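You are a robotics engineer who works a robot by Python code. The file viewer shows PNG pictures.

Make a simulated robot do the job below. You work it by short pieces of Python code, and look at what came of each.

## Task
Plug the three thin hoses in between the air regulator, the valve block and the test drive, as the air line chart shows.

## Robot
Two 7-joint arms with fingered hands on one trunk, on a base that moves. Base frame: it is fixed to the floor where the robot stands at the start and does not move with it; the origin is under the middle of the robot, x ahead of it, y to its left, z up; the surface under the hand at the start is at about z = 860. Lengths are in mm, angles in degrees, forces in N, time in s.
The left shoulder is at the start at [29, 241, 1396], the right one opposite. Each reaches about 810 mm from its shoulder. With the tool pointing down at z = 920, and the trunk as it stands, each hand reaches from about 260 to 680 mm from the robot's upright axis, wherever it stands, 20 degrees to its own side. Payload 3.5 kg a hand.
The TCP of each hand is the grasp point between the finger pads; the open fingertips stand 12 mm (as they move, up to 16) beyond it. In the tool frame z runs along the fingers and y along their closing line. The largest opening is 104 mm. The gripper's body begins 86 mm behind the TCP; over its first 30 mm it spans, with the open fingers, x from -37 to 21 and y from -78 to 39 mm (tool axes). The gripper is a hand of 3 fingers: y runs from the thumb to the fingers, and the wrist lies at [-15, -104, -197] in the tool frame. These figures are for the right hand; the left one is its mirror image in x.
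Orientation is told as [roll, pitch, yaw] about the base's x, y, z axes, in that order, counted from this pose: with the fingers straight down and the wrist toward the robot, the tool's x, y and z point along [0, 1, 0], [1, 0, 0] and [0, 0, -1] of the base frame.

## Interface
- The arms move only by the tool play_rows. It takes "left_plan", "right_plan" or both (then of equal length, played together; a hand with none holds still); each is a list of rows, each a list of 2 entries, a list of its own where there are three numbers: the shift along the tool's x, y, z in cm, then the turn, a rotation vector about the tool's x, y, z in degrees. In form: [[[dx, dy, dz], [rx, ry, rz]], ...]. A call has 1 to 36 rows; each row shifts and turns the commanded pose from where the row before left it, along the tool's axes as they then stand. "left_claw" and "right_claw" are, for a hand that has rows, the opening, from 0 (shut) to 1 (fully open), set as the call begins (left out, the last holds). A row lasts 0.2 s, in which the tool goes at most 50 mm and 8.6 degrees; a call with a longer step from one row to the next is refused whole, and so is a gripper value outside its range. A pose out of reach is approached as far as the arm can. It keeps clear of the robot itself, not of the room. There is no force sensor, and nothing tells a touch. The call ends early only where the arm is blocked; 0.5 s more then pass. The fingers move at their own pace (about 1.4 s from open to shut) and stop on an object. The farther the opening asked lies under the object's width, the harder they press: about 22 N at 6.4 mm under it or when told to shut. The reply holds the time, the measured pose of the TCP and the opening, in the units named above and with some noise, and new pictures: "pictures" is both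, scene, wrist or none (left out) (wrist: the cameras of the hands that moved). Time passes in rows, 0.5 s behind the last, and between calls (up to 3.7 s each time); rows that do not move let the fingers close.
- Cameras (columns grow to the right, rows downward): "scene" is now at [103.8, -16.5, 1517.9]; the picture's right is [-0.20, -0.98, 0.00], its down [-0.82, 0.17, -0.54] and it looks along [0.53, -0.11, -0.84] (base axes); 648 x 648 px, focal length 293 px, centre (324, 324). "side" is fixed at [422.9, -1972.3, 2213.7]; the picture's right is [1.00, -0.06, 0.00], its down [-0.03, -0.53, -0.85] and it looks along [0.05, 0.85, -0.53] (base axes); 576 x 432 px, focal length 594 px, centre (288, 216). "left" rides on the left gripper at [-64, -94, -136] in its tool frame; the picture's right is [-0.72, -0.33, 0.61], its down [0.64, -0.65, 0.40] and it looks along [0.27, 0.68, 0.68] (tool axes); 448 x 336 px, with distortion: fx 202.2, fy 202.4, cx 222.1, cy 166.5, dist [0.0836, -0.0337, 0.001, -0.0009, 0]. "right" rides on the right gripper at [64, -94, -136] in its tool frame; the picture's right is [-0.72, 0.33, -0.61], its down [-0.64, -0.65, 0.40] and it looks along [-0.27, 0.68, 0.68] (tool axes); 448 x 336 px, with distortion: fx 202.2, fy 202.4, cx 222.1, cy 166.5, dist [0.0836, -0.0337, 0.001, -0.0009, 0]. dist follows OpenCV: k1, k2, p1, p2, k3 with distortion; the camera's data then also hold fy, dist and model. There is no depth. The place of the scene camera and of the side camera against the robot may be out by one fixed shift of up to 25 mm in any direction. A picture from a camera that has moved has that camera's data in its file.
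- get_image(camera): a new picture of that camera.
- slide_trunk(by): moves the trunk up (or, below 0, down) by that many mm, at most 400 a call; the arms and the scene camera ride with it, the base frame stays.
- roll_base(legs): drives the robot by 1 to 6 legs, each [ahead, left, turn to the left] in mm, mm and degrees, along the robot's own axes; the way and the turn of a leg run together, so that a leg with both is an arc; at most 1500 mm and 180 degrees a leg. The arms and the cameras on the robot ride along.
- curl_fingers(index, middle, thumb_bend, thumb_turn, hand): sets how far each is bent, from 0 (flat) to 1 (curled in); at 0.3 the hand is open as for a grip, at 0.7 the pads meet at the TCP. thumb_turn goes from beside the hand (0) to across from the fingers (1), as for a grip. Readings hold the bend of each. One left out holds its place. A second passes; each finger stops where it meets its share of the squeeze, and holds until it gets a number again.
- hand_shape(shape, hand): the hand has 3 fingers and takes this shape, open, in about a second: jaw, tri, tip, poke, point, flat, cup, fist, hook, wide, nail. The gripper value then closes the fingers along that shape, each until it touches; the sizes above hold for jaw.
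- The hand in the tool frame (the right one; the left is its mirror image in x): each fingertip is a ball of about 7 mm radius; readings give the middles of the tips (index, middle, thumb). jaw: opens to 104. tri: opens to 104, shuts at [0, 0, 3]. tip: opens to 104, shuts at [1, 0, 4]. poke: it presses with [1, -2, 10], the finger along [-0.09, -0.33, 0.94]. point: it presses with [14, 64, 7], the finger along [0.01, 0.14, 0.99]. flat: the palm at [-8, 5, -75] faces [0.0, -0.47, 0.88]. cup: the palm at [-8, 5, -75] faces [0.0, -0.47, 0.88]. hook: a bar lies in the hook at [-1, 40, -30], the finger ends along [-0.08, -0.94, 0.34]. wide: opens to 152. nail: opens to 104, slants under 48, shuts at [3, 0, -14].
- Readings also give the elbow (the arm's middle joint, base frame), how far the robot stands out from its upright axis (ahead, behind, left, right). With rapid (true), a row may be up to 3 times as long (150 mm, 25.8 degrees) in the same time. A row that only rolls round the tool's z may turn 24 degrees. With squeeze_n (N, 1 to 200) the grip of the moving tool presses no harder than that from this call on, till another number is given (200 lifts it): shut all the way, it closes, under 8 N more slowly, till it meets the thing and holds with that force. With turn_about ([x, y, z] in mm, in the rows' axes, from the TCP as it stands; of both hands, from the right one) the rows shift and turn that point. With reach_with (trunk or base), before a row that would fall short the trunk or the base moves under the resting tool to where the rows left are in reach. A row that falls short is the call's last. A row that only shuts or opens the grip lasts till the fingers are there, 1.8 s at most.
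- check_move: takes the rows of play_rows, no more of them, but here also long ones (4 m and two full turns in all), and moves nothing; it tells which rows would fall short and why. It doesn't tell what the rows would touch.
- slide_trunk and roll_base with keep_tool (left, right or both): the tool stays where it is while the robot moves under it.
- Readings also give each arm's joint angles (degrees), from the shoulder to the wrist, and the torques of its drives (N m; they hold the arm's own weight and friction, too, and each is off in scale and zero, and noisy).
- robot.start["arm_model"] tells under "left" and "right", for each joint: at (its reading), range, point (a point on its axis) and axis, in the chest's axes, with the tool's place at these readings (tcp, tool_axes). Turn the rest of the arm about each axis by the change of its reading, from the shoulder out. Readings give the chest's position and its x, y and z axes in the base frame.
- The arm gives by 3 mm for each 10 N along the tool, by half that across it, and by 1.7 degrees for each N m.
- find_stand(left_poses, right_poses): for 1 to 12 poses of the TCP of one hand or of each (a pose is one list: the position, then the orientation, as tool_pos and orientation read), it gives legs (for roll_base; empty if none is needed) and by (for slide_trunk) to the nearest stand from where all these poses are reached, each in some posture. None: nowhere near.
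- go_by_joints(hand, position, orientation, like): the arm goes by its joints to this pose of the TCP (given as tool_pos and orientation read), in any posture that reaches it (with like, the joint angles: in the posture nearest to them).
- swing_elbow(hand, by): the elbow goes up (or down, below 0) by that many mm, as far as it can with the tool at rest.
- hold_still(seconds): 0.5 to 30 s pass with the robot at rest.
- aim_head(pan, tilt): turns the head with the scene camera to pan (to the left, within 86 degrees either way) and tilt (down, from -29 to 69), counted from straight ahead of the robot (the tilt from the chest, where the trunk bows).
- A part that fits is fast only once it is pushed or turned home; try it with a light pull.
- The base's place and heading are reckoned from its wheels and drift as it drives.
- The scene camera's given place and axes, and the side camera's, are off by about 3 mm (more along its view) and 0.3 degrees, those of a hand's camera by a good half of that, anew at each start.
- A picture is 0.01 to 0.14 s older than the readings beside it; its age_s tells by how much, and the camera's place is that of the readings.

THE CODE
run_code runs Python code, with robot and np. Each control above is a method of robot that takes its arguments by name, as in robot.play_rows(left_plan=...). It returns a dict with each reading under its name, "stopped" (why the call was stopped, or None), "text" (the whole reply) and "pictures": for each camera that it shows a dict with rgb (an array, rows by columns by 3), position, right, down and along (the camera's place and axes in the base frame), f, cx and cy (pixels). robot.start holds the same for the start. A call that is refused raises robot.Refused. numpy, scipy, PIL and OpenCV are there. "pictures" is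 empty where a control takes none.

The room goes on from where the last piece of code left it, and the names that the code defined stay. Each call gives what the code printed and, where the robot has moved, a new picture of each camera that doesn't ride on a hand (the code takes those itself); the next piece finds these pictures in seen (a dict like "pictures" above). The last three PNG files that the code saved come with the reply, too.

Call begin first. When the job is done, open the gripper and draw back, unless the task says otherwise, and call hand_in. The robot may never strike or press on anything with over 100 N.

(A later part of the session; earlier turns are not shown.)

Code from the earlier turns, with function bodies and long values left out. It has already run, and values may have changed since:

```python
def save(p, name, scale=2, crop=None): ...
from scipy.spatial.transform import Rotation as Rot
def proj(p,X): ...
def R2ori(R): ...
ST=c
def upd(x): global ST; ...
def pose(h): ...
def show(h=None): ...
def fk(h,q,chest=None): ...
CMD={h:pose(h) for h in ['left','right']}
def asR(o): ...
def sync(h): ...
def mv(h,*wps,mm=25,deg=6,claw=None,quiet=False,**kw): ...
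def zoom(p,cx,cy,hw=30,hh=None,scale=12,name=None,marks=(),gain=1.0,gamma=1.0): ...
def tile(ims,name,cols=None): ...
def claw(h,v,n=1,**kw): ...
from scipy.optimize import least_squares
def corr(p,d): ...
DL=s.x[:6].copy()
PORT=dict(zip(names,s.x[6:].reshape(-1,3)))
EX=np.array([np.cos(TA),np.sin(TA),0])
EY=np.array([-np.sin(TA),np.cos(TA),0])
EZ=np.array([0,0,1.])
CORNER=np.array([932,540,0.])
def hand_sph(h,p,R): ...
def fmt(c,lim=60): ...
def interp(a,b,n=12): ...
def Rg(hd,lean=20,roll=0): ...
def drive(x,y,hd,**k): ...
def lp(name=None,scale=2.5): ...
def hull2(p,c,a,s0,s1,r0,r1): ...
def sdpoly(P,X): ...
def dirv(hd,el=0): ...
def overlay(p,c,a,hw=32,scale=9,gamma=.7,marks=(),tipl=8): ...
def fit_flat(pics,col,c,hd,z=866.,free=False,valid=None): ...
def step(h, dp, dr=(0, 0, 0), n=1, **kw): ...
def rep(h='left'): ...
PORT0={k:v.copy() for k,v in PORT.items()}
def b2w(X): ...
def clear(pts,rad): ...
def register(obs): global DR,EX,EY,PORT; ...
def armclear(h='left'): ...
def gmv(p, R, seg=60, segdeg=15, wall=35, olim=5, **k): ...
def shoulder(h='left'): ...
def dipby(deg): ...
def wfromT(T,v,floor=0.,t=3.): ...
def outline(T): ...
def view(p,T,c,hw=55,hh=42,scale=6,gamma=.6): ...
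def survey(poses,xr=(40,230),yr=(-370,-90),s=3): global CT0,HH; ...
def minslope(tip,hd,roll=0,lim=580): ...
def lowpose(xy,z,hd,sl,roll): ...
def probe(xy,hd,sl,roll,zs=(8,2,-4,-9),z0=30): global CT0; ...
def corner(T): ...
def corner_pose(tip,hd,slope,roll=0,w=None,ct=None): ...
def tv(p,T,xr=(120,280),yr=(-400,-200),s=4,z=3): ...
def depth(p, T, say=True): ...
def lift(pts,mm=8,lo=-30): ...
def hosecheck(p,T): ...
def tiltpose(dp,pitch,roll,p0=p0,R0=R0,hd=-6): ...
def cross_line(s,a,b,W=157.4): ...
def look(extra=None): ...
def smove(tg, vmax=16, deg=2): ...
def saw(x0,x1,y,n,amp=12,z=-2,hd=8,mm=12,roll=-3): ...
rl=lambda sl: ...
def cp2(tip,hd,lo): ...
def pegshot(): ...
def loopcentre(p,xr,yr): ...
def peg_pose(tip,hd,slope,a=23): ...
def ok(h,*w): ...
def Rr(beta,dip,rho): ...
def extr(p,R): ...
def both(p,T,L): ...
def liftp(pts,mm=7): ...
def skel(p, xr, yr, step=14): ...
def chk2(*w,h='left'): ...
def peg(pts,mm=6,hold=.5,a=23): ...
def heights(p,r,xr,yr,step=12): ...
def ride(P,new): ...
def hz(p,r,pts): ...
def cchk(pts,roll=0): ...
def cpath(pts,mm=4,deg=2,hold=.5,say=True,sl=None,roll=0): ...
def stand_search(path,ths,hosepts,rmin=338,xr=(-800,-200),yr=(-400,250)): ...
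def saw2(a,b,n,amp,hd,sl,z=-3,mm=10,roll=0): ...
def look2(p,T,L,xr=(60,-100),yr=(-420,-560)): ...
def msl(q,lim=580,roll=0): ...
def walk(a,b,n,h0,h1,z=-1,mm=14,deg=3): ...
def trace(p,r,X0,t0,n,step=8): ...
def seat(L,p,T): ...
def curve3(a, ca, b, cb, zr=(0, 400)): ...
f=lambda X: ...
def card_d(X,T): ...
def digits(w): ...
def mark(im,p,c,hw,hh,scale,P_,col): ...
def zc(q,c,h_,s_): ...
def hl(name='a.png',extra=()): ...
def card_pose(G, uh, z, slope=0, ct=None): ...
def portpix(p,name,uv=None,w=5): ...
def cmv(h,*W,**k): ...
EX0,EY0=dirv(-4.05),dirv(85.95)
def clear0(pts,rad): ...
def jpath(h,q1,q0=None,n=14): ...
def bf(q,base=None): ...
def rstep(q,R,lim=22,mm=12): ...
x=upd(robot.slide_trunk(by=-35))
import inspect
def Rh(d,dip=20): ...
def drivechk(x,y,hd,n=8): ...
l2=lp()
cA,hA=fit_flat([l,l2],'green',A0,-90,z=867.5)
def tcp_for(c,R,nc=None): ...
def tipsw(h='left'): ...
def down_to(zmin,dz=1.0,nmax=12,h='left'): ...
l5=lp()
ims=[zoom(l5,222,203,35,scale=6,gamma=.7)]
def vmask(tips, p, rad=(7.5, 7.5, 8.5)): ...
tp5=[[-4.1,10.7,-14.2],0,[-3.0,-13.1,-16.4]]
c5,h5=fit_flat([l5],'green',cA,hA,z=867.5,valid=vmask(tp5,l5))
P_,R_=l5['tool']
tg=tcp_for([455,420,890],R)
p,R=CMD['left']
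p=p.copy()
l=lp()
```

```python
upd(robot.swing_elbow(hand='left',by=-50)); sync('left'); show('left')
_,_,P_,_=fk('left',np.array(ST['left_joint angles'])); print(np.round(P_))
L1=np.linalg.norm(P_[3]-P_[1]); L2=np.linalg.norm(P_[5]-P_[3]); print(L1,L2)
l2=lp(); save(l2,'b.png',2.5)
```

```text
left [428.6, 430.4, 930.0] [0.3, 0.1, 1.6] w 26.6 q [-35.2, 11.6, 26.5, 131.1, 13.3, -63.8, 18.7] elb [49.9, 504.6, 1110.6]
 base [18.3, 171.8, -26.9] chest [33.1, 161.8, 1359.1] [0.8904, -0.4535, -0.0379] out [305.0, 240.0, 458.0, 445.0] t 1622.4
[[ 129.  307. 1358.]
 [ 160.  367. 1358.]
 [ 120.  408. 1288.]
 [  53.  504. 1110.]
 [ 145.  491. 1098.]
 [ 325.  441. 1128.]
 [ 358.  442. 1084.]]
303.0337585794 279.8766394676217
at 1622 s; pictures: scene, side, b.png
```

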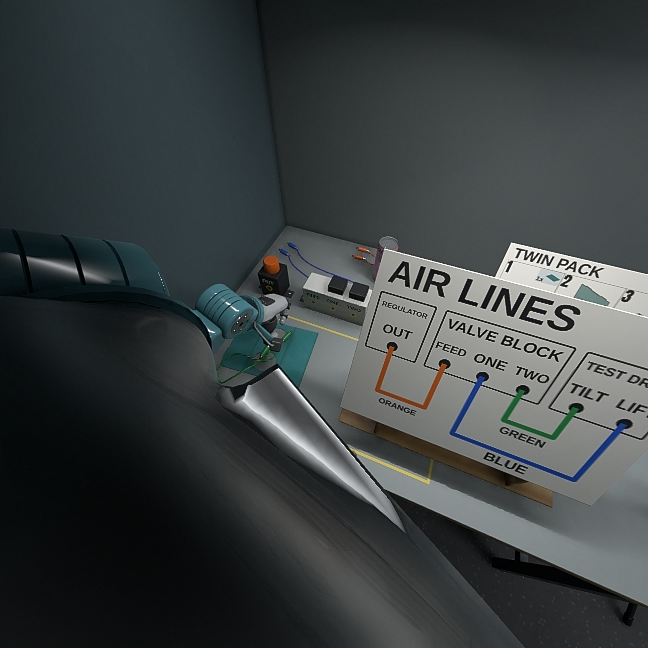

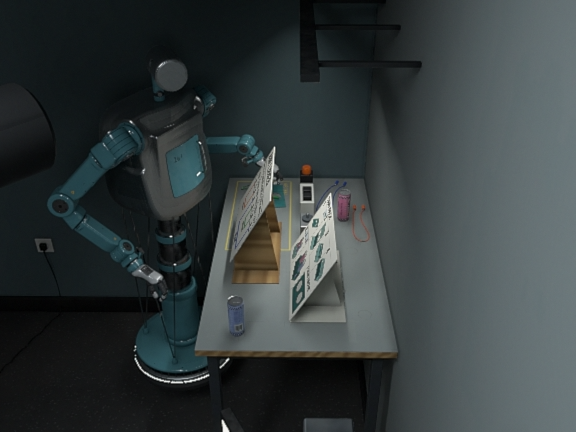

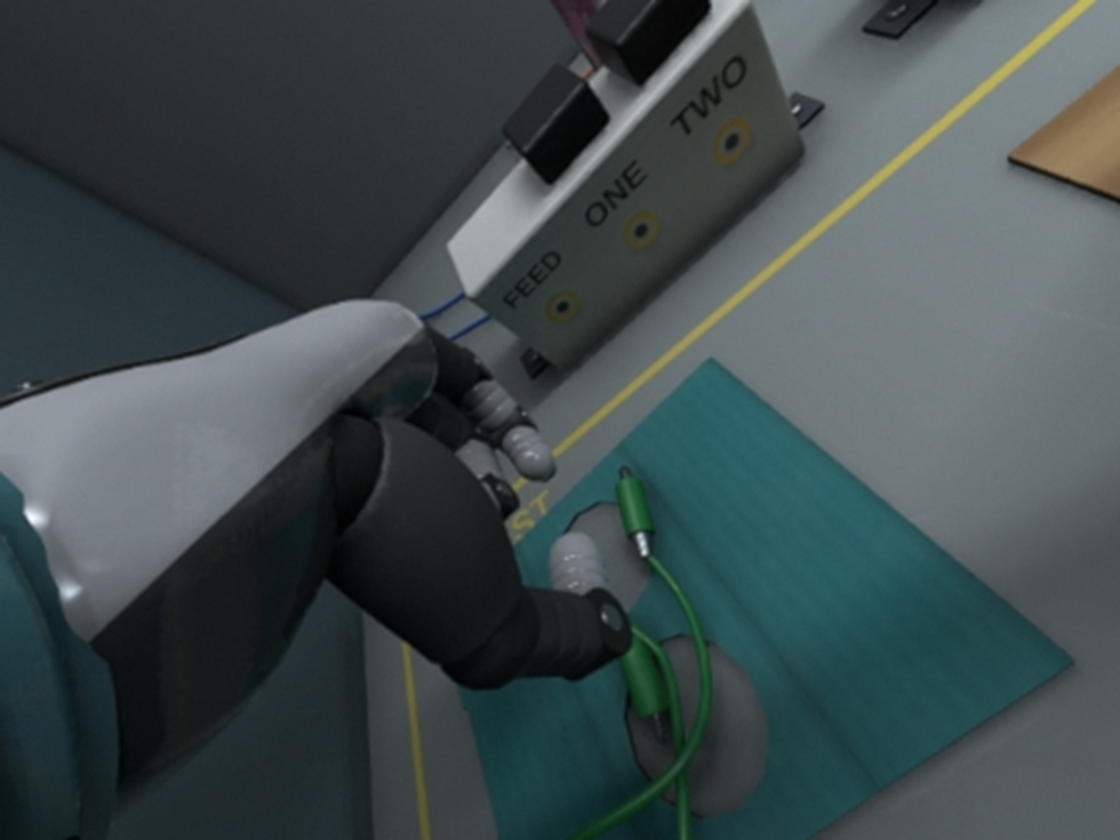

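```python
WY=lambda X: -(b2w(X)-CORNER)@EY0      # distance from the left wall
def sh_at(x,y,hd,z):
    bx,by,h0=ST['robot x, y, heading']; s=shoulder(); d=Rot.from_euler('z',hd-h0,degrees=True).apply([s[0]-bx,s[1]-by,0]); return np.array([x+d[0],y+d[1],z])
def worst(S,p,R):
    Wr=np.array(p)+R@[15,-104,-197]; d=np.linalg.norm(Wr-S); u=(Wr-S)/d
    if d>582: return 999,d
    a=(303**2-280**2+d*d)/(2*d); r=np.sqrt(max(303**2-a*a,0)); C=S+a*u; n=EY-(EY@u)*u; n/=np.linalg.norm(n)
    return WY(C+r*n)-70,d
PS={'pickA':(tcp_for([450,422,868],Rg(-15,10,0)),Rg(-15,10,0))}
for n,ro in (('LIFT',15),('TILT',5),('TWO',0),('ONE',0),('FEED',-10),('OUT',-30)):
    R=Rg(0,12,ro); PS[n]=(tcp_for(PORT[n]-[19,0,0],R),R)
for st in [(18,172,-27,1358),(18,172,-27,1330),(-20,120,-27,1330),(-40,100,-27,1330),(-20,80,-27,1330),(0,60,-27,1330),(-30,130,-40,1300),(-60,100,-27,1280)]:
    S=sh_at(*st); print(st,S.round(),{k:tuple(int(v) for v in worst(S,*w)) for k,w in PS.items()})
```

```text
(18, 172, -27, 1358) [ 160.  367. 1358.] {'pickA': (-47, 459), 'LIFT': (113, 490), 'TILT': (86, 471), 'TWO': (10, 458), 'ONE': (-12, 465), 'FEED': (-24, 462), 'OUT': (-43, 472)}
(18, 172, -27, 1330) [ 160.  367. 1330.] {'pickA': (-57, 441), 'LIFT': (102, 473), 'TILT': (76, 455), 'TWO': (0, 442), 'ONE': (-22, 449), 'FEED': (-33, 446), 'OUT': (-51, 458)}
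(-20, 120, -27, 1330) [ 122.  315. 1330.] {'pickA': (2, 488), 'LIFT': (137, 493), 'TILT': (113, 478), 'TWO': (51, 480), 'ONE': (35, 492), 'FEED': (25, 492), 'OUT': (13, 508)}
(-40, 100, -27, 1330) [ 102.  295. 1330.] {'pickA': (30, 511), 'LIFT': (158, 507), 'TILT': (134, 494), 'TWO': (77, 500), 'ONE': (64, 514), 'FEED': (55, 515), 'OUT': (46, 533)}
(-20, 80, -27, 1330) [ 122.  275. 1330.] {'pickA': (40, 507), 'LIFT': (152, 489), 'TILT': (130, 476), 'TWO': (78, 488), 'ONE': (67, 505), 'FEED': (59, 506), 'OUT': (53, 527)}
(0, 60, -27, 1330) [ 142.  255. 1330.] {'pickA': (51, 504), 'LIFT': (149, 472), 'TILT': (128, 460), 'TWO': (82, 477), 'ONE': (73, 496), 'FEED': (66, 499), 'OUT': (61, 522)}
(-30, 130, -40, 1300) [ 152.  288. 1300.] {'pickA': (6, 463), 'LIFT': (119, 448), 'TILT': (98, 435), 'TWO': (43, 444), 'ONE': (30, 461), 'FEED': (23, 463), 'OUT': (14, 485)}
(-60, 100, -27, 1280) [  82.  295. 1280.] {'pickA': (23, 500), 'LIFT': (151, 499), 'TILT': (129, 488), 'TWO': (73, 495), 'ONE': (60, 509), 'FEED': (52, 511), 'OUT': (44, 531)}
at 1622 s; pictures: none, as the robot has not moved
```

```python
def gmv(p,R,mm=25,deg=6,olim=5,verbose=True,**k):
    # left hand; number of rows per call is cut down when the elbow could reach the wall or the arm is near anything
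    a=CMD['left']; b=(np.array(p,float),asR(R))
    n=int(np.ceil(max(np.linalg.norm(b[0]-a[0])/mm,np.degrees(Rot.from_matrix(a[1].T@b[1]).magnitude())/deg,1)))
    Q=interp(a,b,n+1)[1:]; mc={}
    for q in Q:
        for kk,v in clear(*hand_sph('left',*q)).items(): mc[kk]=min(mc.get(kk,1e9),v)
    assert min(mc.values())>olim, fmt(mc)
    i=0
    while i<n:
        S=shoulder(); ew=WY(np.array(ST['left_elbow']))-70; c=armclear()
        ws=[worst(S,*q)[0] for q in Q[i:i+8]]
        m=len(ws)
        if min(ws)<12:
            if ew<40 and min(ws[:2])<12:
                upd(robot.swing_elbow(hand='left',by=-25)); sync('left'); ew2=WY(np.array(ST['left_elbow']))-70
                if verbose: print(' elbow lowered',round(ew),'->',round(ew2))
                ew=ew2
                if ew<15: raise RuntimeError('elbow too near the wall')
            safe=next((j for j,w in enumerate(ws) if w<12),m)
            m=min(m,max(1,safe,int((ew-10)/20)))
        oc=min(v for kk,v in c.items() if kk not in('lwall','table'))
        m=min(m,max(1,int(oc/12)))
        x=mv('left',*Q[i:i+m],mm=mm*1.6,deg=min(deg*1.4,8.5),quiet=True,**k); i+=m
        c=armclear()
        if x['stopped'] or np.linalg.norm(pose('left')[0]-Q[i-1][0])>8 or min(c.values())<3: print('HALT',fmt(c)); show('left'); raise RuntimeError('halt')
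    if verbose: print('at',ST['left_tool_pos'],ST['left_orientation'],'q',ST['left_joint angles'],'elb',ST['left_elbow'],'arm',fmt(armclear(),50),'hand path',fmt(mc,40),'t',ST['clock'])
print(drivechk(-40,95,-27))
cA,hA=fit_flat([l2],'green',np.array([450,422,867.5]),-15,z=867.5); print(cA,hA)
drive(-40,95,-27)
```

```text
{'left': {'chart': 76, 'valve': 84, 'lwall': 68, 'table': 48}, 'right': {}}
[465.4 417.4 867.5] 3.7860505637814548
left [370.7, 353.8, 929.6] [0.3, 0.1, 1.4] w 26.6 q [-35.2, 11.7, 26.4, 131.1, 13.2, -63.8, 18.8] elb [-7.3, 428.7, 1112.4]
right [-32.0, -222.2, 762.1] [0.0, -9.9, -26.7] w 20.8 q [-45.1, 27.9, -17.6, 98.2, -78.1, -19.7, 103.9] elb [-338.9, -174.9, 1153.2]
 base [-40.6, 96.6, -26.9] chest [-26.6, 87.6, 1359.4] [0.8896, -0.4552, -0.0379] out [305.0, 240.0, 459.0, 445.0] t 1624.1
at 1624 s; pictures: scene, side
```

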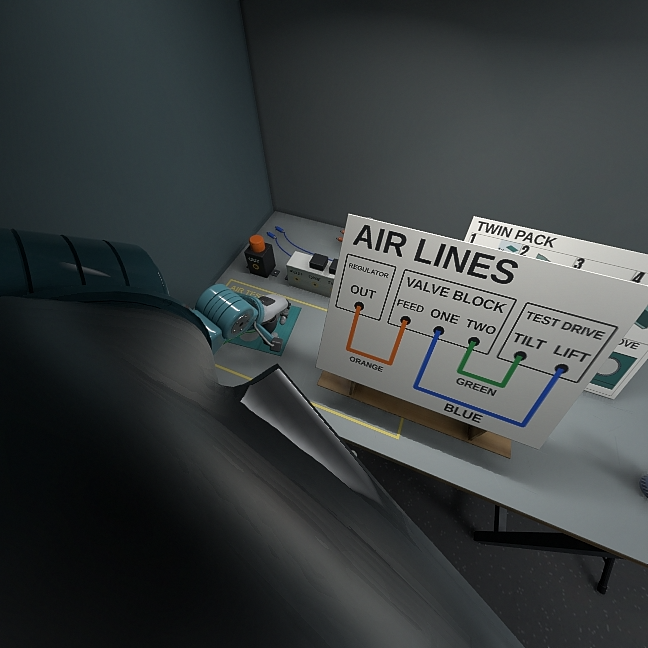

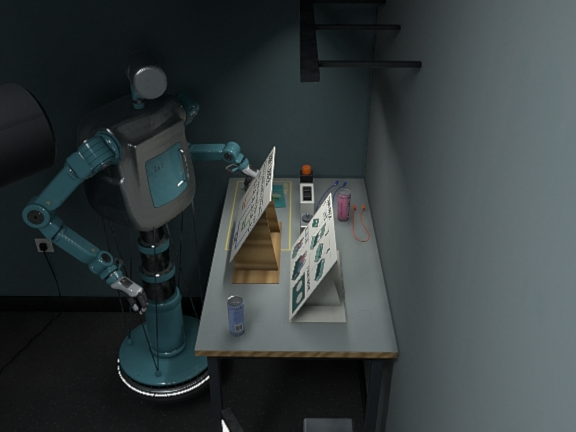

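```python
upd(robot.slide_trunk(by=-25)); sync('left'); sync('right')
R=Rg(0,15,0)
gmv(tcp_for([450,360,945],Rg(45,8,0)),Rg(45,8,0))
la=lp()
gmv(tcp_for([490,300,915],R),R)
lb=lp(); save(lb,'a.png',2.5)
for n in PORT: print(n,proj(la,PORT[n]),proj(lb,PORT[n]))
save(la,'b.png',2.5)
```

```text
at [455.6, 363.9, 928.7] [8.2, 0.1, -45.0] q [-35.5, 47.0, 25.7, 113.7, 56.6, -48.7, -21.2] elb [118.3, 539.6, 1162.1] arm {'lwall': 32} hand path {} t 1627.6
 elbow lowered 32 -> 49
at [495.1, 299.2, 901.0] [14.6, -0.2, -90.0] q [-8.8, 52.2, 3.6, 92.5, 84.6, -56.9, -79.6] elb [203.6, 507.1, 1148.0] arm {} hand path {} t 1632.1
LIFT [225.9  38.8] [164.5 138.8]
TILT [219.5  67.3] [169.7 158.6]
TWO [200.1 150.6] [190.9 243.3]
ONE [190.8 188. ] [205.2 305.1]
FEED [180.7 229.4] [228.9 403.3]
OUT [148.8 351.6] [ -4348.8 -22910.4]
at 1632 s; pictures: scene, side, a.png, b.png
```

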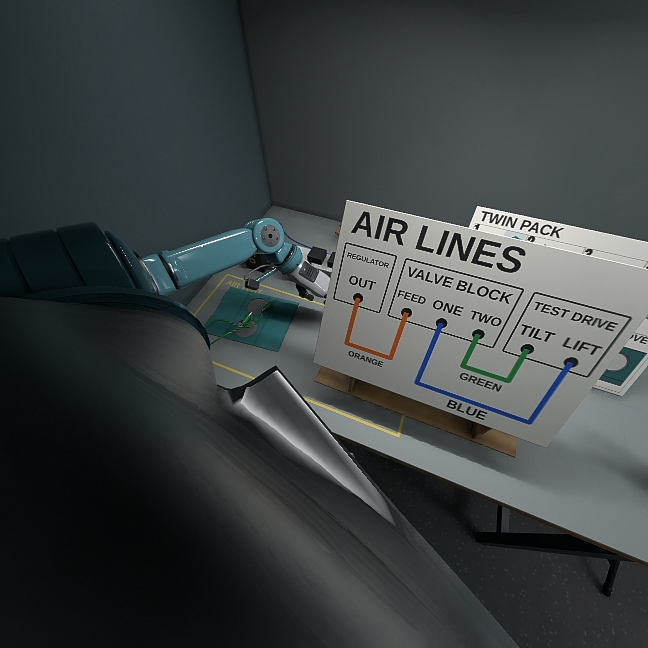

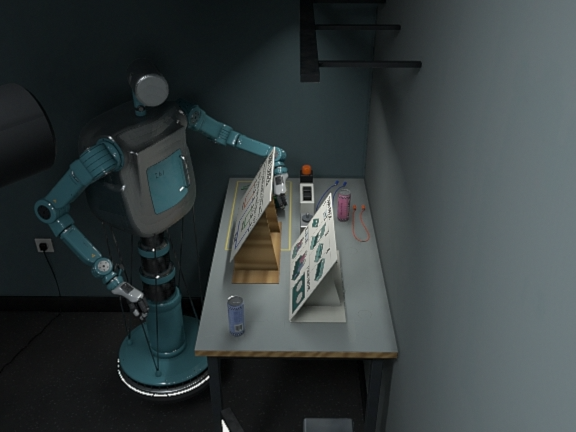

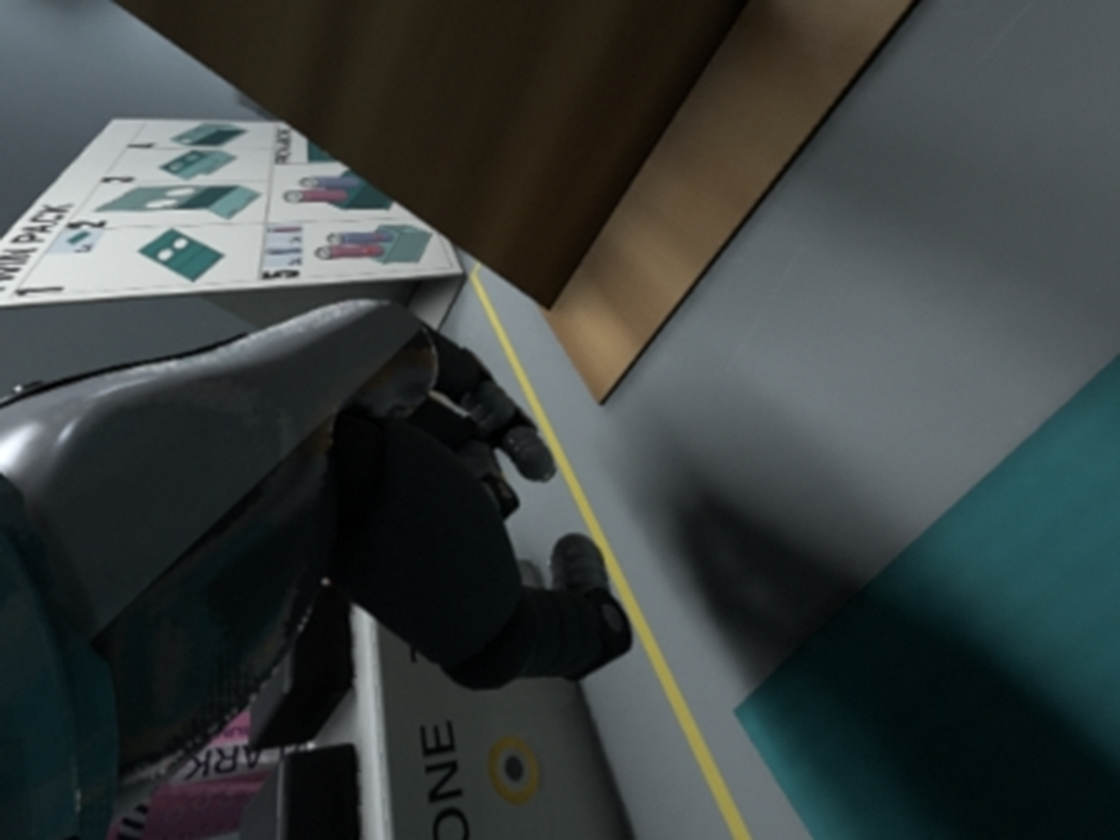

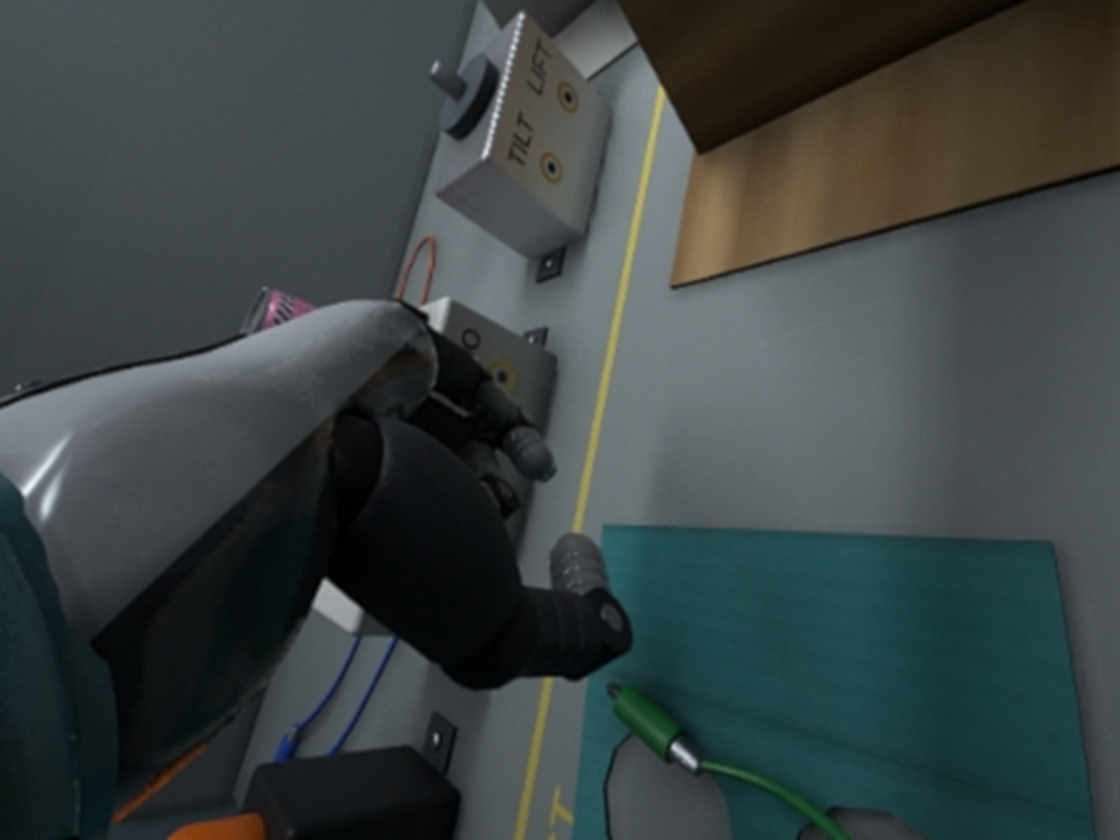

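```python
R=Rg(0,15,0)
def vis(p,X): return proj(p,X).round(1)
claw('left',0.1)
gmv(tcp_for([528,285,935],R),R); lc=lp()
gmv(tcp_for([505,255,925],R),R); ld=lp()
R2=Rg(40,10,0)
gmv(tcp_for([500,325,935],R2),R2); le=lp()
tile([zc(q,PORT['TWO'],30,6) for q in (lc,ld,le)],'a.png'); print([vis(q,PORT['TWO']) for q in (lc,ld,le)])
save(lc,'b.png',2.5)
```

```text
at [534.5, 282.5, 921.6] [14.4, -0.2, -89.9] q [3.4, 52.2, -2.0, 86.8, 83.7, -61.2, -77.9] elb [238.7, 488.0, 1149.0] arm {} hand path {'valve': 25} t 1634.2
at [510.4, 253.0, 913.3] [14.6, -0.2, -89.9] q [0.5, 50.6, -3.6, 93.7, 78.6, -58.0, -71.3] elb [227.8, 485.3, 1137.3] arm {} hand path {} t 1635.1
at [504.5, 327.8, 920.4] [9.7, -0.2, -50.1] q [-17.6, 47.2, 14.1, 104.9, 55.7, -52.3, -27.0] elb [165.8, 512.2, 1135.8] arm {} hand path {'valve': 24} t 1636.9
[array([231., 236.]), array([221.3, 281.2]), array([210.2, 176.5])]
at 1637 s; pictures: scene, side, a.png, b.png
```

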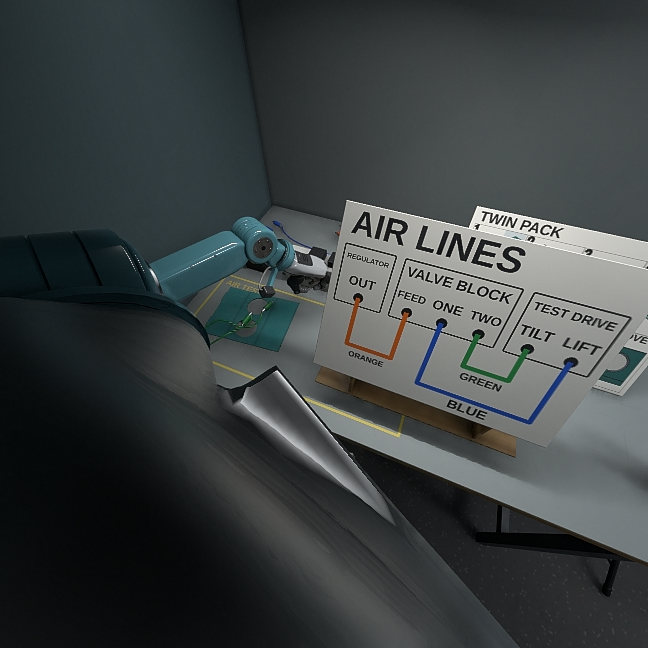

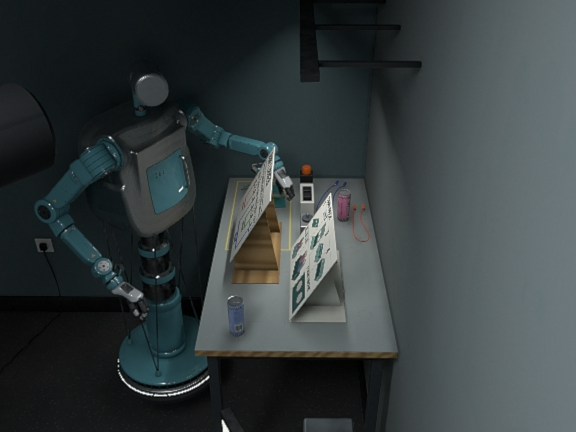

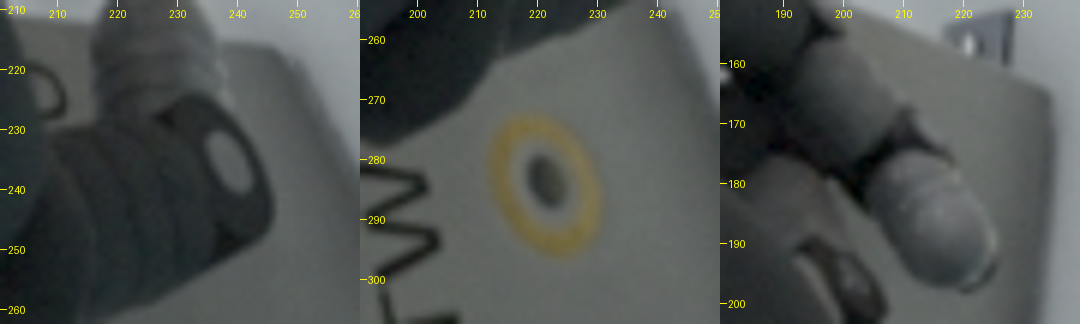

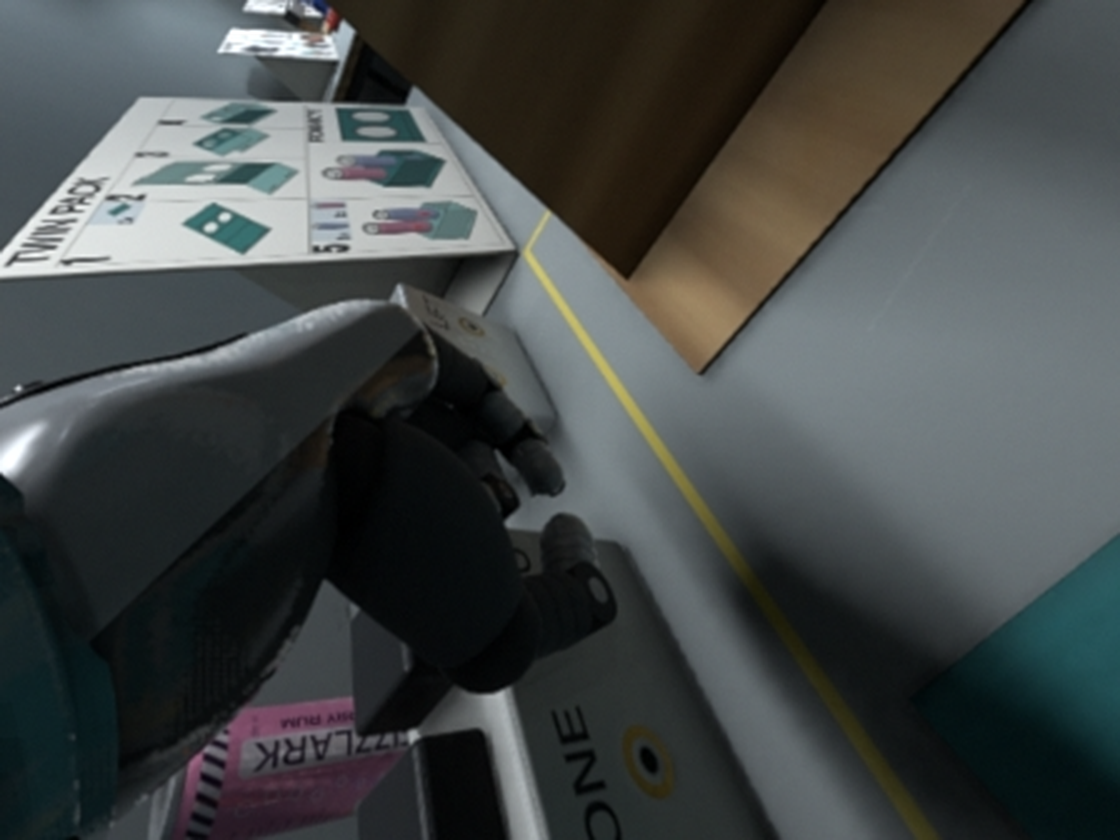

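```python
from scipy.ndimage import map_coordinates, gaussian_filter
from matplotlib.path import Path as _P
```

```text
Traceback (most recent call last):
  File "code270", line 2, in <module>
    from matplotlib.path import Path as _P
ModuleNotFoundError: No module named 'matplotlib'
at 1637 s; pictures: none, as the robot has not moved
```

```python
from scipy.ndimage import map_coordinates, gaussian_filter
import cv2
HM=np.zeros((336,448),np.uint8)
cv2.fillPoly(HM,[np.array([[0,155],[90,133],[140,116],[165,118],[200,148],[228,180],[230,200],[242,215],[256,240],[256,262],[232,276],[205,280],[180,280],[135,245],[100,295],[50,315],[50,336],[0,336]],np.int32)],1)
def projN(p,X): return np.array([proj(p,x) for x in X])
def ringfit(p,X0,search=3.0,minvis=.75):
    A=p['rgb'].astype(float); lum=A.mean(2); Y=((A[...,0]+A[...,1])/2-A[...,2])/(lum+20)
    uv0=np.array(proj(p,X0))
    if not(12<uv0[0]<436 and 12<uv0[1]<324): return None
    J=np.column_stack([(np.array(proj(p,X0+5*d))-np.array(proj(p,X0-5*d)))/10 for d in (EY,EZ)])
    if abs(np.linalg.det(J))<.12: return None
    th=np.linspace(0,2*np.pi,24,endpoint=False); C=np.c_[np.cos(th),np.sin(th)]
    rs=(1.,2.5,4.8,7.2,8.2,9.2,11.5); U=[projN(p,X0+r*(C[:,:1]*EY+C[:,1:]*EZ)) for r in rs]
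    ok=[HM[np.clip(u[:,1].round().astype(int),0,335),np.clip(u[:,0].round().astype(int),0,447)]==0 for u in U]
    if ok[4].mean()<minvis or ok[2].mean()<1: return None
    def sc(d):
        s=lambda I,k:map_coordinates(I,[(U[k]+d)[ok[k],1],(U[k]+d)[ok[k],0]],order=3,mode='nearest',prefilter=False).mean()
        L=s(lum,2); return (L-.4*s(lum,0)-.6*s(lum,1))/L+2*((s(Y,3)+s(Y,4)+s(Y,5))/3-.5*s(Y,2)-.5*s(Y,6))
    g=np.arange(-search,search+.1,1.); best=max(((sc(np.array([a,b])),a,b) for a in g for b in g))
    from scipy.optimize import minimize
    r=minimize(lambda d:-sc(d),best[1:],method='Nelder-Mead',options=dict(xatol=.02,fatol=1e-4,initial_simplex=np.array(best[1:])+[[0,0],[.5,0],[0,.5]]))
    return (uv0+r.x,-r.fun) if -r.fun>.25 else None
def allrings(pics,names=None,search=4):
    O=[]
    for i,p in enumerate(pics):
        for n in (names or PORT):
            r=ringfit(p,PORT[n],search)
            if r: O.append((i,n,p,r[0],r[1]))
    return O
V=[la,lb,lc,ld,le]; O=allrings(V)
for i,n,p,uv,s in O: print(i,n,uv.round(2),(uv-proj(p,PORT[n])).round(2),round(s,2),'dist',round(np.linalg.norm(p['position']-PORT[n])))
register([(p,PORT0[n],uv) for i,n,p,uv,s in O]); print(PORT)
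```

```text
0 LIFT [226.8  38.5] [ 0.9 -0.3] 0.61 dist 391
0 TILT [220.2  66.7] [ 0.7 -0.7] 0.67 dist 358
1 ONE [205.1 306.9] [-0.2  1.9] 1.33 dist 209
2 LIFT [188.5 130.2] [1.  0.9] 0.25 dist 333
2 ONE [259.  303.6] [1.8 1. ] 1.51 dist 190
4 LIFT [230.4  48.7] [1.1 1.8] 0.66 dist 339
4 TILT [225.8  79.7] [1.  1.2] 0.67 dist 304
drift [-35.91  79.83   3.78] res [-0.48  0.62 -0.35  1.12  1.02 -0.38 -0.43 -1.11 -0.41  0.68 -0.56 -1.53 -0.53 -0.74]
{'LIFT': array([561.8, 103.2, 902.7]), 'TILT': array([562.3, 155. , 901.6]), 'TWO': array([563.2, 293.5, 899.3]), 'ONE': array([563.6, 348.8, 898.8]), 'FEED': array([563.8, 404. , 897.9]), 'OUT': array([563.9, 535.6, 898.5])}
at 1637 s; pictures: none, as the robot has not moved
```

```python
Ps=[lp() for i in range(8)]
np.set_printoptions(precision=2,suppress=True)
for p in Ps: print(p['position'],np.array(proj(p,PORT['TILT'])),ringfit(p,PORT['TILT'])[0],p.get('age_s'))
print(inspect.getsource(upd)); print(DL)
x=robot.get_image(camera='left'); print(x['left_tool_pos'],x['left_orientation'],x['left_joint angles']); x=robot.get_image(camera='left'); print(x['left_tool_pos'],x['left_orientation'],x['left_joint angles'])
```

```text
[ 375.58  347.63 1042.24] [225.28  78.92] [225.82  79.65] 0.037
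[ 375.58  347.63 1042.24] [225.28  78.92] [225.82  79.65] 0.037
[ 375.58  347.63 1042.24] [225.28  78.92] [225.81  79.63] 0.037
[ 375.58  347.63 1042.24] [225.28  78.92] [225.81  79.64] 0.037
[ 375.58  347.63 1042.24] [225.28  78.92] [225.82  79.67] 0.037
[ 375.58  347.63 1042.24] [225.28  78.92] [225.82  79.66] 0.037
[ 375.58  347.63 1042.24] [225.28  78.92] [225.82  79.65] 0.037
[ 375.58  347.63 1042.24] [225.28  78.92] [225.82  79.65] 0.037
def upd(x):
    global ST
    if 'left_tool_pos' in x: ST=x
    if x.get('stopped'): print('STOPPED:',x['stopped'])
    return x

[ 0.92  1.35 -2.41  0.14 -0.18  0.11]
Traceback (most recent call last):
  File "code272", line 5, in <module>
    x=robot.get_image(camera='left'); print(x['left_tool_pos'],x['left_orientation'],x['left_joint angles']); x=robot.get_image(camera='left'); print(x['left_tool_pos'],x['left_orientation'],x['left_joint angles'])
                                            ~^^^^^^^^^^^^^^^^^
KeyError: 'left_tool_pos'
at 1637 s; pictures: none, as the robot has not moved
```

```python
for i in range(7):
    upd(robot.hold_still(seconds=0.5)); p=lp(); print(ST['left_tool_pos'],ST['left_orientation'],p['position'],np.array(proj(p,PORT['TILT'])),ringfit(p,PORT['TILT'])[0],p.get('age_s'),ST['chest position'])
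```

```text
[504.3, 327.4, 920.1] [9.8, -0.2, -50.3] [ 375.29  347.33 1042.04] [224.65  79.31] [225.19  79.95] 0.049 [-23.3, 85.1, 1333.7]
[504.4, 327.4, 920.2] [9.8, -0.2, -50.3] [ 375.39  347.43 1042.04] [224.7   79.28] [225.26  79.97] 0.027 [-23.3, 85.2, 1333.7]
[504.3, 327.4, 920.2] [9.8, -0.2, -50.3] [ 375.39  347.43 1042.04] [224.69  79.27] [225.24  79.96] 0.039 [-23.3, 85.2, 1333.7]
[504.3, 327.4, 920.2] [9.8, -0.2, -50.3] [ 375.39  347.43 1042.04] [224.69  79.27] [225.22  79.96] 0.05 [-23.3, 85.2, 1333.7]
[504.3, 327.4, 920.1] [9.8, -0.2, -50.3] [ 375.39  347.43 1042.04] [224.7   79.28] [225.23  79.97] 0.028 [-23.3, 85.2, 1333.7]
[504.3, 327.4, 920.1] [9.8, -0.2, -50.3] [ 375.39  347.43 1042.04] [224.7   79.28] [225.21  79.96] 0.04 [-23.3, 85.2, 1333.7]
[504.3, 327.4, 920.1] [9.8, -0.2, -50.3] [ 375.39  347.43 1042.04] [224.7   79.28] [225.22  79.97] 0.051 [-23.3, 85.2, 1333.7]
at 1640 s; pictures: scene, side
```

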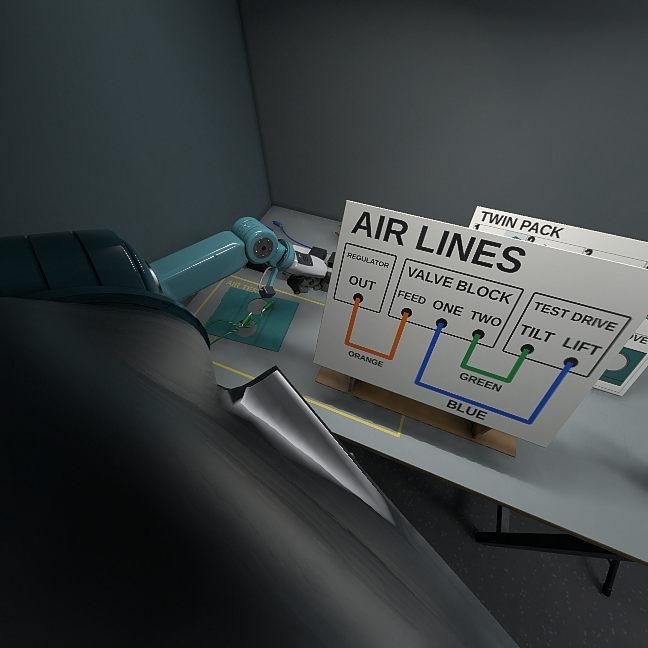

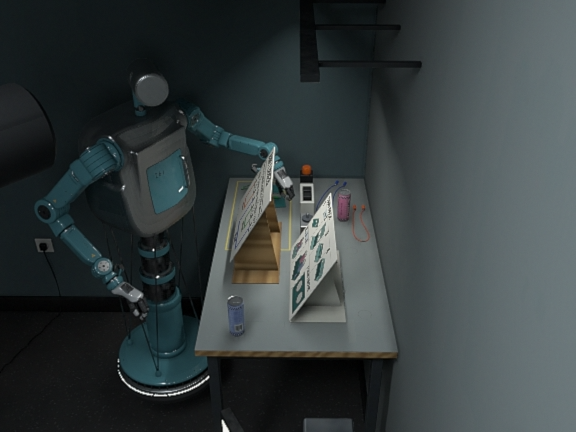

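```python
def fakecam(p,R):
    q=dict(lb); P0,R0=lb['tool']; T=R@R0.T
    q['position']=p+T@(np.array(lb['position'])-P0)
    for k in ('right','down','along'): q[k]=T@np.array(lb[k])
    return q
HMd=cv2.dilate(HM,np.ones((17,17),np.uint8))
def visports(p,R):
    q=fakecam(p,R); out=[]
    for n,X in PORT.items():
        d=X-q['position']; r=np.linalg.norm(d)
        if d@q['along']<.55*r or d@EX<.3*r or r>330: continue
        u,v=proj(q,X)
        if 20<u<428 and 20<v<316 and not HMd[int(v),int(u)]: out.append(n)
    return out
def lps():
    upd(robot.hold_still(seconds=0.5)); return lp()
def okpose(p,R,lim=22):
    if min(clear(*hand_sph('left',p,R)).values())<lim: return False
    w,d=worst(shoulder(),p,R); return w>5 and d<560
rng=np.random.default_rng(1); C=[]
for hd in (0,20,40,60,80,100):
    L=[]
    for i in range(400):
        R=Rg(hd,rng.choice([0,15,25]),rng.choice([-12,0,12])); p=tcp_for([rng.uniform(450,535),rng.uniform(260,460),rng.uniform(910,990)],R)
        v=visports(p,R)
        if len(v)>=2 and 'TWO' in v and okpose(p,R,30): L.append((len(v)+rng.uniform(0,2),p,R,v))
    L.sort(key=lambda a:-a[0]); C+=[(hd,)+a[1:] for a in L[:3]]
for c in C: print(c[0],c[1],R2ori(c[2]),c[3])
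```

```text
0 [524.13 346.66 973.82] [ 25.  12. -90.] ['TWO', 'ONE', 'FEED']
0 [535.27 399.6  951.95] [ 25. -12. -90.] ['TWO', 'ONE', 'FEED']
0 [540.26 335.31 958.23] [ 25. -12. -90.] ['TWO', 'ONE', 'FEED']
20 [541.42 365.07 963.1 ] [ 25.   0. -70.] ['TWO', 'ONE', 'FEED']
20 [541.49 361.66 972.63] [ 15. -12. -70.] ['TWO', 'ONE', 'FEED']
20 [530.5  402.83 972.25] [ 25.  12. -70.] ['TWO', 'ONE', 'FEED']
40 [521.99 317.53 959.  ] [ 15. -12. -50.] ['TILT', 'TWO', 'FEED']
40 [515.67 371.24 956.87] [ 25.   0. -50.] ['TILT', 'TWO', 'ONE']
40 [529.87 292.62 971.12] [ 15.   0. -50.] ['LIFT', 'TILT', 'TWO']
60 [536.57 406.62 974.33] [ 15.   0. -30.] ['TWO', 'ONE', 'FEED', 'OUT']
60 [506.81 383.89 958.33] [ 25.   0. -30.] ['TWO', 'ONE', 'OUT']
60 [480.   333.12 974.69] [ 25. -12. -30.] ['TILT', 'TWO', 'ONE']
80 [510.97 440.53 952.66] [ 25. -12. -10.] ['TWO', 'ONE', 'FEED']
80 [483.47 419.02 956.59] [ 25.   0. -10.] ['TWO', 'ONE', 'FEED']
80 [539.55 443.2  961.64] [ 25. -12. -10.] ['TWO', 'ONE', 'FEED']
100 [494.14 397.37 964.47] [15.  0. 10.] ['TWO', 'ONE', 'FEED']
100 [520.57 431.19 975.58] [15.  0. 10.] ['TWO', 'ONE', 'FEED']
100 [464.4  415.08 906.65] [-0. 12. 10.] ['TWO', 'ONE', 'FEED']
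at 1640 s; pictures: none, as the robot has not moved
```

```python
CV=[p]  # last settled picture
gmv(tcp_for([500,335,975],Rg(20,15,0)),Rg(20,15,0),verbose=False)
for c in C:
    try:
        assert chk2((c[1],c[2]))=='OK'
        gmv(c[1],c[2],verbose=False,olim=12); CV.append(lps())
    except AssertionError as e: print('skip',c[0],e)
CV=[q for q in CV if isinstance(q,dict)]
show('left'); O=allrings(CV); print(len(CV),len(O))
for i,n,p,uv,s in O: print(i,n,uv.round(1),(uv-proj(p,PORT[n])).round(2),round(s,2),round(np.linalg.norm(p['position']-PORT[n])))
```

```text
left [462.2, 415.0, 909.0] [-0.4, 11.7, 9.8] w 11.7 q [-2.9, 12.4, 42.4, 109.0, 14.2, -87.3, 0.4] elb [135.3, 367.7, 1042.7]
 base [-40.8, 96.3, -26.9] chest [-23.7, 85.8, 1333.8] [0.8892, -0.455, -0.0482] out [355.0, 244.0, 568.0, 352.0] t 1679.8
18 64
0 TWO [237.1 185.1] [-1.47 -0.79] 0.56 276
0 ONE [262.5 218. ] [-1.53 -1.21] 0.76 255
0 FEED [296.6 262.2] [-1.73 -1.37] 0.93 246
1 TWO [241.  168.1] [-0.66 -0.52] 0.39 294
1 ONE [250.8 195.9] [-0.52 -1.02] 0.62 255
1 FEED [264.9 236. ] [-0.75 -1.49] 0.96 223
2 TWO [259.1 199.5] [-0.81  0.34] 0.58 248
2 ONE [275.8 242.3] [-0.77  0.07] 0.97 218
2 FEED [303.  311.6] [-0.98  0.13] 1.42 199
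3 LIFT [224.7  61.1] [-0.54  0.5 ] 0.3 385
3 TILT [230.7  82.6] [-0.8  -0.13] 0.36 345
3 TWO [252.2 158. ] [-1.   -0.98] 0.63 260
3 ONE [264.1 199.3] [-0.91 -1.3 ] 0.86 240
3 FEED [279.8 252.1] [-1.   -1.27] 1.09 232
4 TWO [266.4 176.9] [-0.28 -0.41] 0.6 269
4 ONE [271.8 218. ] [-0.01 -0.6 ] 0.85 244
4 FEED [279.7 274.8] [ 0.17 -0.36] 1.14 229
5 LIFT [188.6  37. ] [-0.48  0.69] 0.3 413
5 TILT [197.9  59.1] [-0.85 -0.03] 0.34 373
5 TWO [227.9 130. ] [-1.11 -0.79] 0.58 287
5 ONE [242.6 164.5] [-1.01 -1.09] 0.69 265
5 FEED [259.9 204.7] [-1.05 -1.04] 0.84 254
6 LIFT [278.3  73.2] [-0.44  0.49] 0.62 342
6 TILT [273.  102.4] [-0.48 -0.21] 0.65 309
6 TWO [256.5 198.1] [-0.58 -0.76] 0.92 250
6 FEED [239.  307.3] [-0.59 -0.18] 1.33 252
7 TILT [245.3  42.1] [ 0.35 -0.56] 0.78 330
7 TWO [247.4 140.8] [ 0.1 -0.7] 0.81 263
7 ONE [248.5 184.3] [ 0.2  -0.61] 0.93 253
8 LIFT [262.6  73.6] [-0.14  0.65] 0.53 322
8 TILT [260.9 106.9] [-0.15  0.02] 0.63 293
8 TWO [256.7 211.1] [ 0.17 -0.06] 0.83 254
8 FEED [253.3 322. ] [0.61 1.06] 1.2 273
9 TWO [296.8 111. ] [ 1.16 -1.15] 0.8 263
9 ONE [281.9 156.8] [ 1.34 -0.61] 0.81 252
9 FEED [267.6 201.6] [1.05 0.19] 0.81 254
9 OUT [236.2 306.9] [2.82 0.17] 0.52 300
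10 TWO [262.5 115.3] [-0.  -0.4] 0.93 255
10 ONE [253.5 161.1] [-0.03 -0.22] 0.92 253
10 FEED [245.1 204.4] [-0.35  0.18] 0.9 262
10 OUT [228.3 301.6] [ 1.82 -0.56] 0.56 323
11 LIFT [311.7  18.5] [ 1.5  -0.62] 1.06 339
11 TILT [298.6  61.1] [ 1.22 -1.1 ] 1.05 314
11 TWO [267.  165.3] [ 0.48 -0.52] 0.84 285
11 ONE [255.7 204. ] [ 0.39 -0.12] 0.89 291
12 TWO [336.9  44.1] [ 5.12 -3.15] 1.51 232
12 ONE [302.5 107.4] [ 3.92 -1.55] 1.17 226
12 FEED [275.8 156.8] [ 2.5  -0.34] 1.03 234
13 TWO [286.5  60.7] [ 1.44 -0.89] 1.09 250
13 ONE [263.9 113.2] [ 1.16 -0.29] 0.95 250
13 FEED [245.8 155.4] [0.54 0.35] 0.87 262
14 TILT [279.   81.8] [-8.32 -0.5 ] 0.67 283
14 TWO [372.4  45.7] [ 1.82 -2.81] 1.61 216
14 ONE [329.1 116.4] [ 1.07 -1.43] 1.2 210
14 FEED [296.5 170.2] [ 0.01 -0.23] 1.09 218
15 TWO [332.1  95.6] [ 2.94 -0.19] 1.03 233
15 ONE [286.9 136.3] [1.97 0.6 ] 0.83 242
15 FEED [253.4 166.6] [0.85 1.15] 0.65 263
16 TWO [395.6  85.9] [5.96 1.29] 0.97 229
16 ONE [332.7 134.4] [4.16 2.08] 0.83 230
16 FEED [288.2 169. ] [2.45 2.68] 0.65 244
17 TWO [307.8  45.3] [ 4.19 -1.58] 1.1 228
17 ONE [255.1  87.1] [ 3.32 -0.81] 1.0 224
17 FEED [212.8 120.3] [ 2.13 -0.22] 0.86 234
at 1680 s; pictures: scene, side
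```

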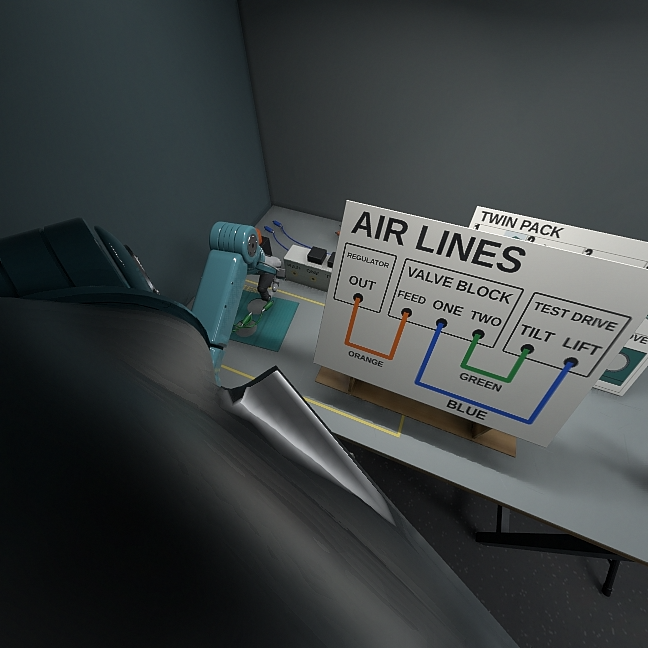

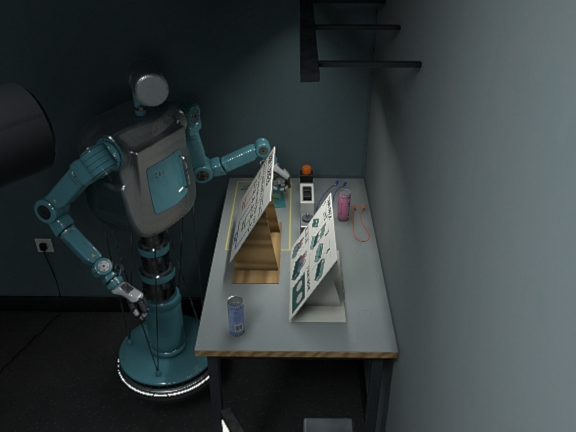

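```python
print({k:v for k,v in CV[3].items() if k!='rgb'})
O=[o for o in O if not(o[0]==14 and o[1]=='TILT')]
NM=list(PORT); X0=np.array([PORT[n] for n in NM])
def ba(O,usef=False,dl=True):
    def f(x):
        d=x[:6]*dl; X=X0+x[6:24].reshape(6,3); r=[]
        Q={}
        for i,n,p,uv,s in O:
            if i not in Q:
                Q[i]=corr(p,d)
                if usef: Q[i]['f']=p['f']*(1+x[24]/100); Q[i]['fy']=p['fy']*(1+x[24]/100); Q[i]['cx']=p['cx']+x[25]; Q[i]['cy']=p['cy']+x[26]
            r.append(np.array(proj(Q[i],X[NM.index(n)]))-uv)
        return np.r_[np.concatenate(r),0.01*x]
    s=least_squares(f,np.zeros(27)); r=s.fun[:2*len(O)].reshape(-1,2)
    print('rms',r.std(),'max',abs(r).max(),'dDL',s.x[:6],'f',s.x[24:]); print(X0+s.x[6:24].reshape(6,3)); return s.x,r
x1,r1=ba(O); x2,r2=ba(O,True)
for i in range(18): print(i,r1[[k for k,o in enumerate(O) if o[0]==i]].ravel())
```

```text
{'position': array([ 399.55,  414.64, 1061.09]), 'right': array([-0.48,  0.17, -0.86]), 'down': array([ 0.48,  0.87, -0.1 ]), 'along': array([ 0.73, -0.46, -0.5 ]), 'f': 202.2, 'cx': 222.1, 'cy': 166.5, 'fy': 202.4, 'dist': array([ 0.08, -0.03,  0.  , -0.  ,  0.  ]), 'model': 'radial', 'age_s': 0.019, 'tool': (array([540. , 363.7, 964.3]), array([[ 0.85,  0.35,  0.39],
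       [ 0.31, -0.94,  0.14],
       [ 0.41,  0.  , -0.91]]))}
rms 0.6176690104273364 max 2.4005605019646055 dDL [-0.19 -2.23  1.95 -0.15  0.13 -0.29] f [0. 0. 0.]
[[565.13  99.67 901.02]
 [564.28 151.96 900.85]
 [562.17 291.33 900.55]
 [562.06 346.17 899.81]
 [561.85 401.27 899.16]
 [561.26 530.79 896.67]]
rms 0.6093041452790234 max 2.4892139478664603 dDL [ 0.1  -2.75  5.83 -0.25  0.82 -0.21] f [-1.61  2.84  0.15]
[[565.22  98.46 900.72]
 [564.38 151.11 900.67]
 [562.17 291.13 900.65]
 [562.1  345.98 899.94]
 [561.73 401.03 899.51]
 [561.13 530.68 897.25]]
0 [-0.03  0.5   0.01  0.71  0.09  0.97]
1 [-0.3  -0.06 -0.37  0.11 -0.37  0.26]
2 [-0.35 -0.73 -0.36 -0.87 -0.48 -1.2 ]
3 [0.26 0.33 0.31 0.29 0.28 0.29 0.36 0.5  0.41 0.76]
4 [-0.08 -0.2  -0.12 -0.2  -0.28 -0.36]
5 [ 0.01 -0.26  0.13 -0.2   0.23 -0.17  0.29  0.06  0.36  0.26]
6 [0.46 0.16 0.51 0.16 0.47 0.4  0.48 0.61]
7 [-0.35 -0.06 -0.4  -0.16 -0.32 -0.11]
8 [-0.31 -0.49 -0.24 -0.43 -0.4  -0.04 -0.73 -0.18]
9 [ 0.19  0.21  0.06  0.07  0.06 -0.1  -0.07 -0.3 ]
10 [ 0.44 -0.59  0.54 -0.36  0.56 -0.11  0.09  0.33]
11 [-0.3   0.15 -0.25  0.14 -0.41  0.22 -0.25  0.04]
12 [-2.26  0.97 -1.74  0.56 -1.3   0.36]
13 [ 0.21 -0.81  0.17 -0.55  0.18 -0.38]
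14 [2.4  0.62 2.13 0.73 1.87 0.75]
15 [ 0.25  0.08  0.26 -0.04  0.35 -0.11]
16 [-0.55 -1.36 -0.45 -1.26 -0.29 -1.26]
17 [-0.28  0.38 -0.51  0.54 -0.52  0.55]
at 1680 s; pictures: none, as the robot has not moved
```

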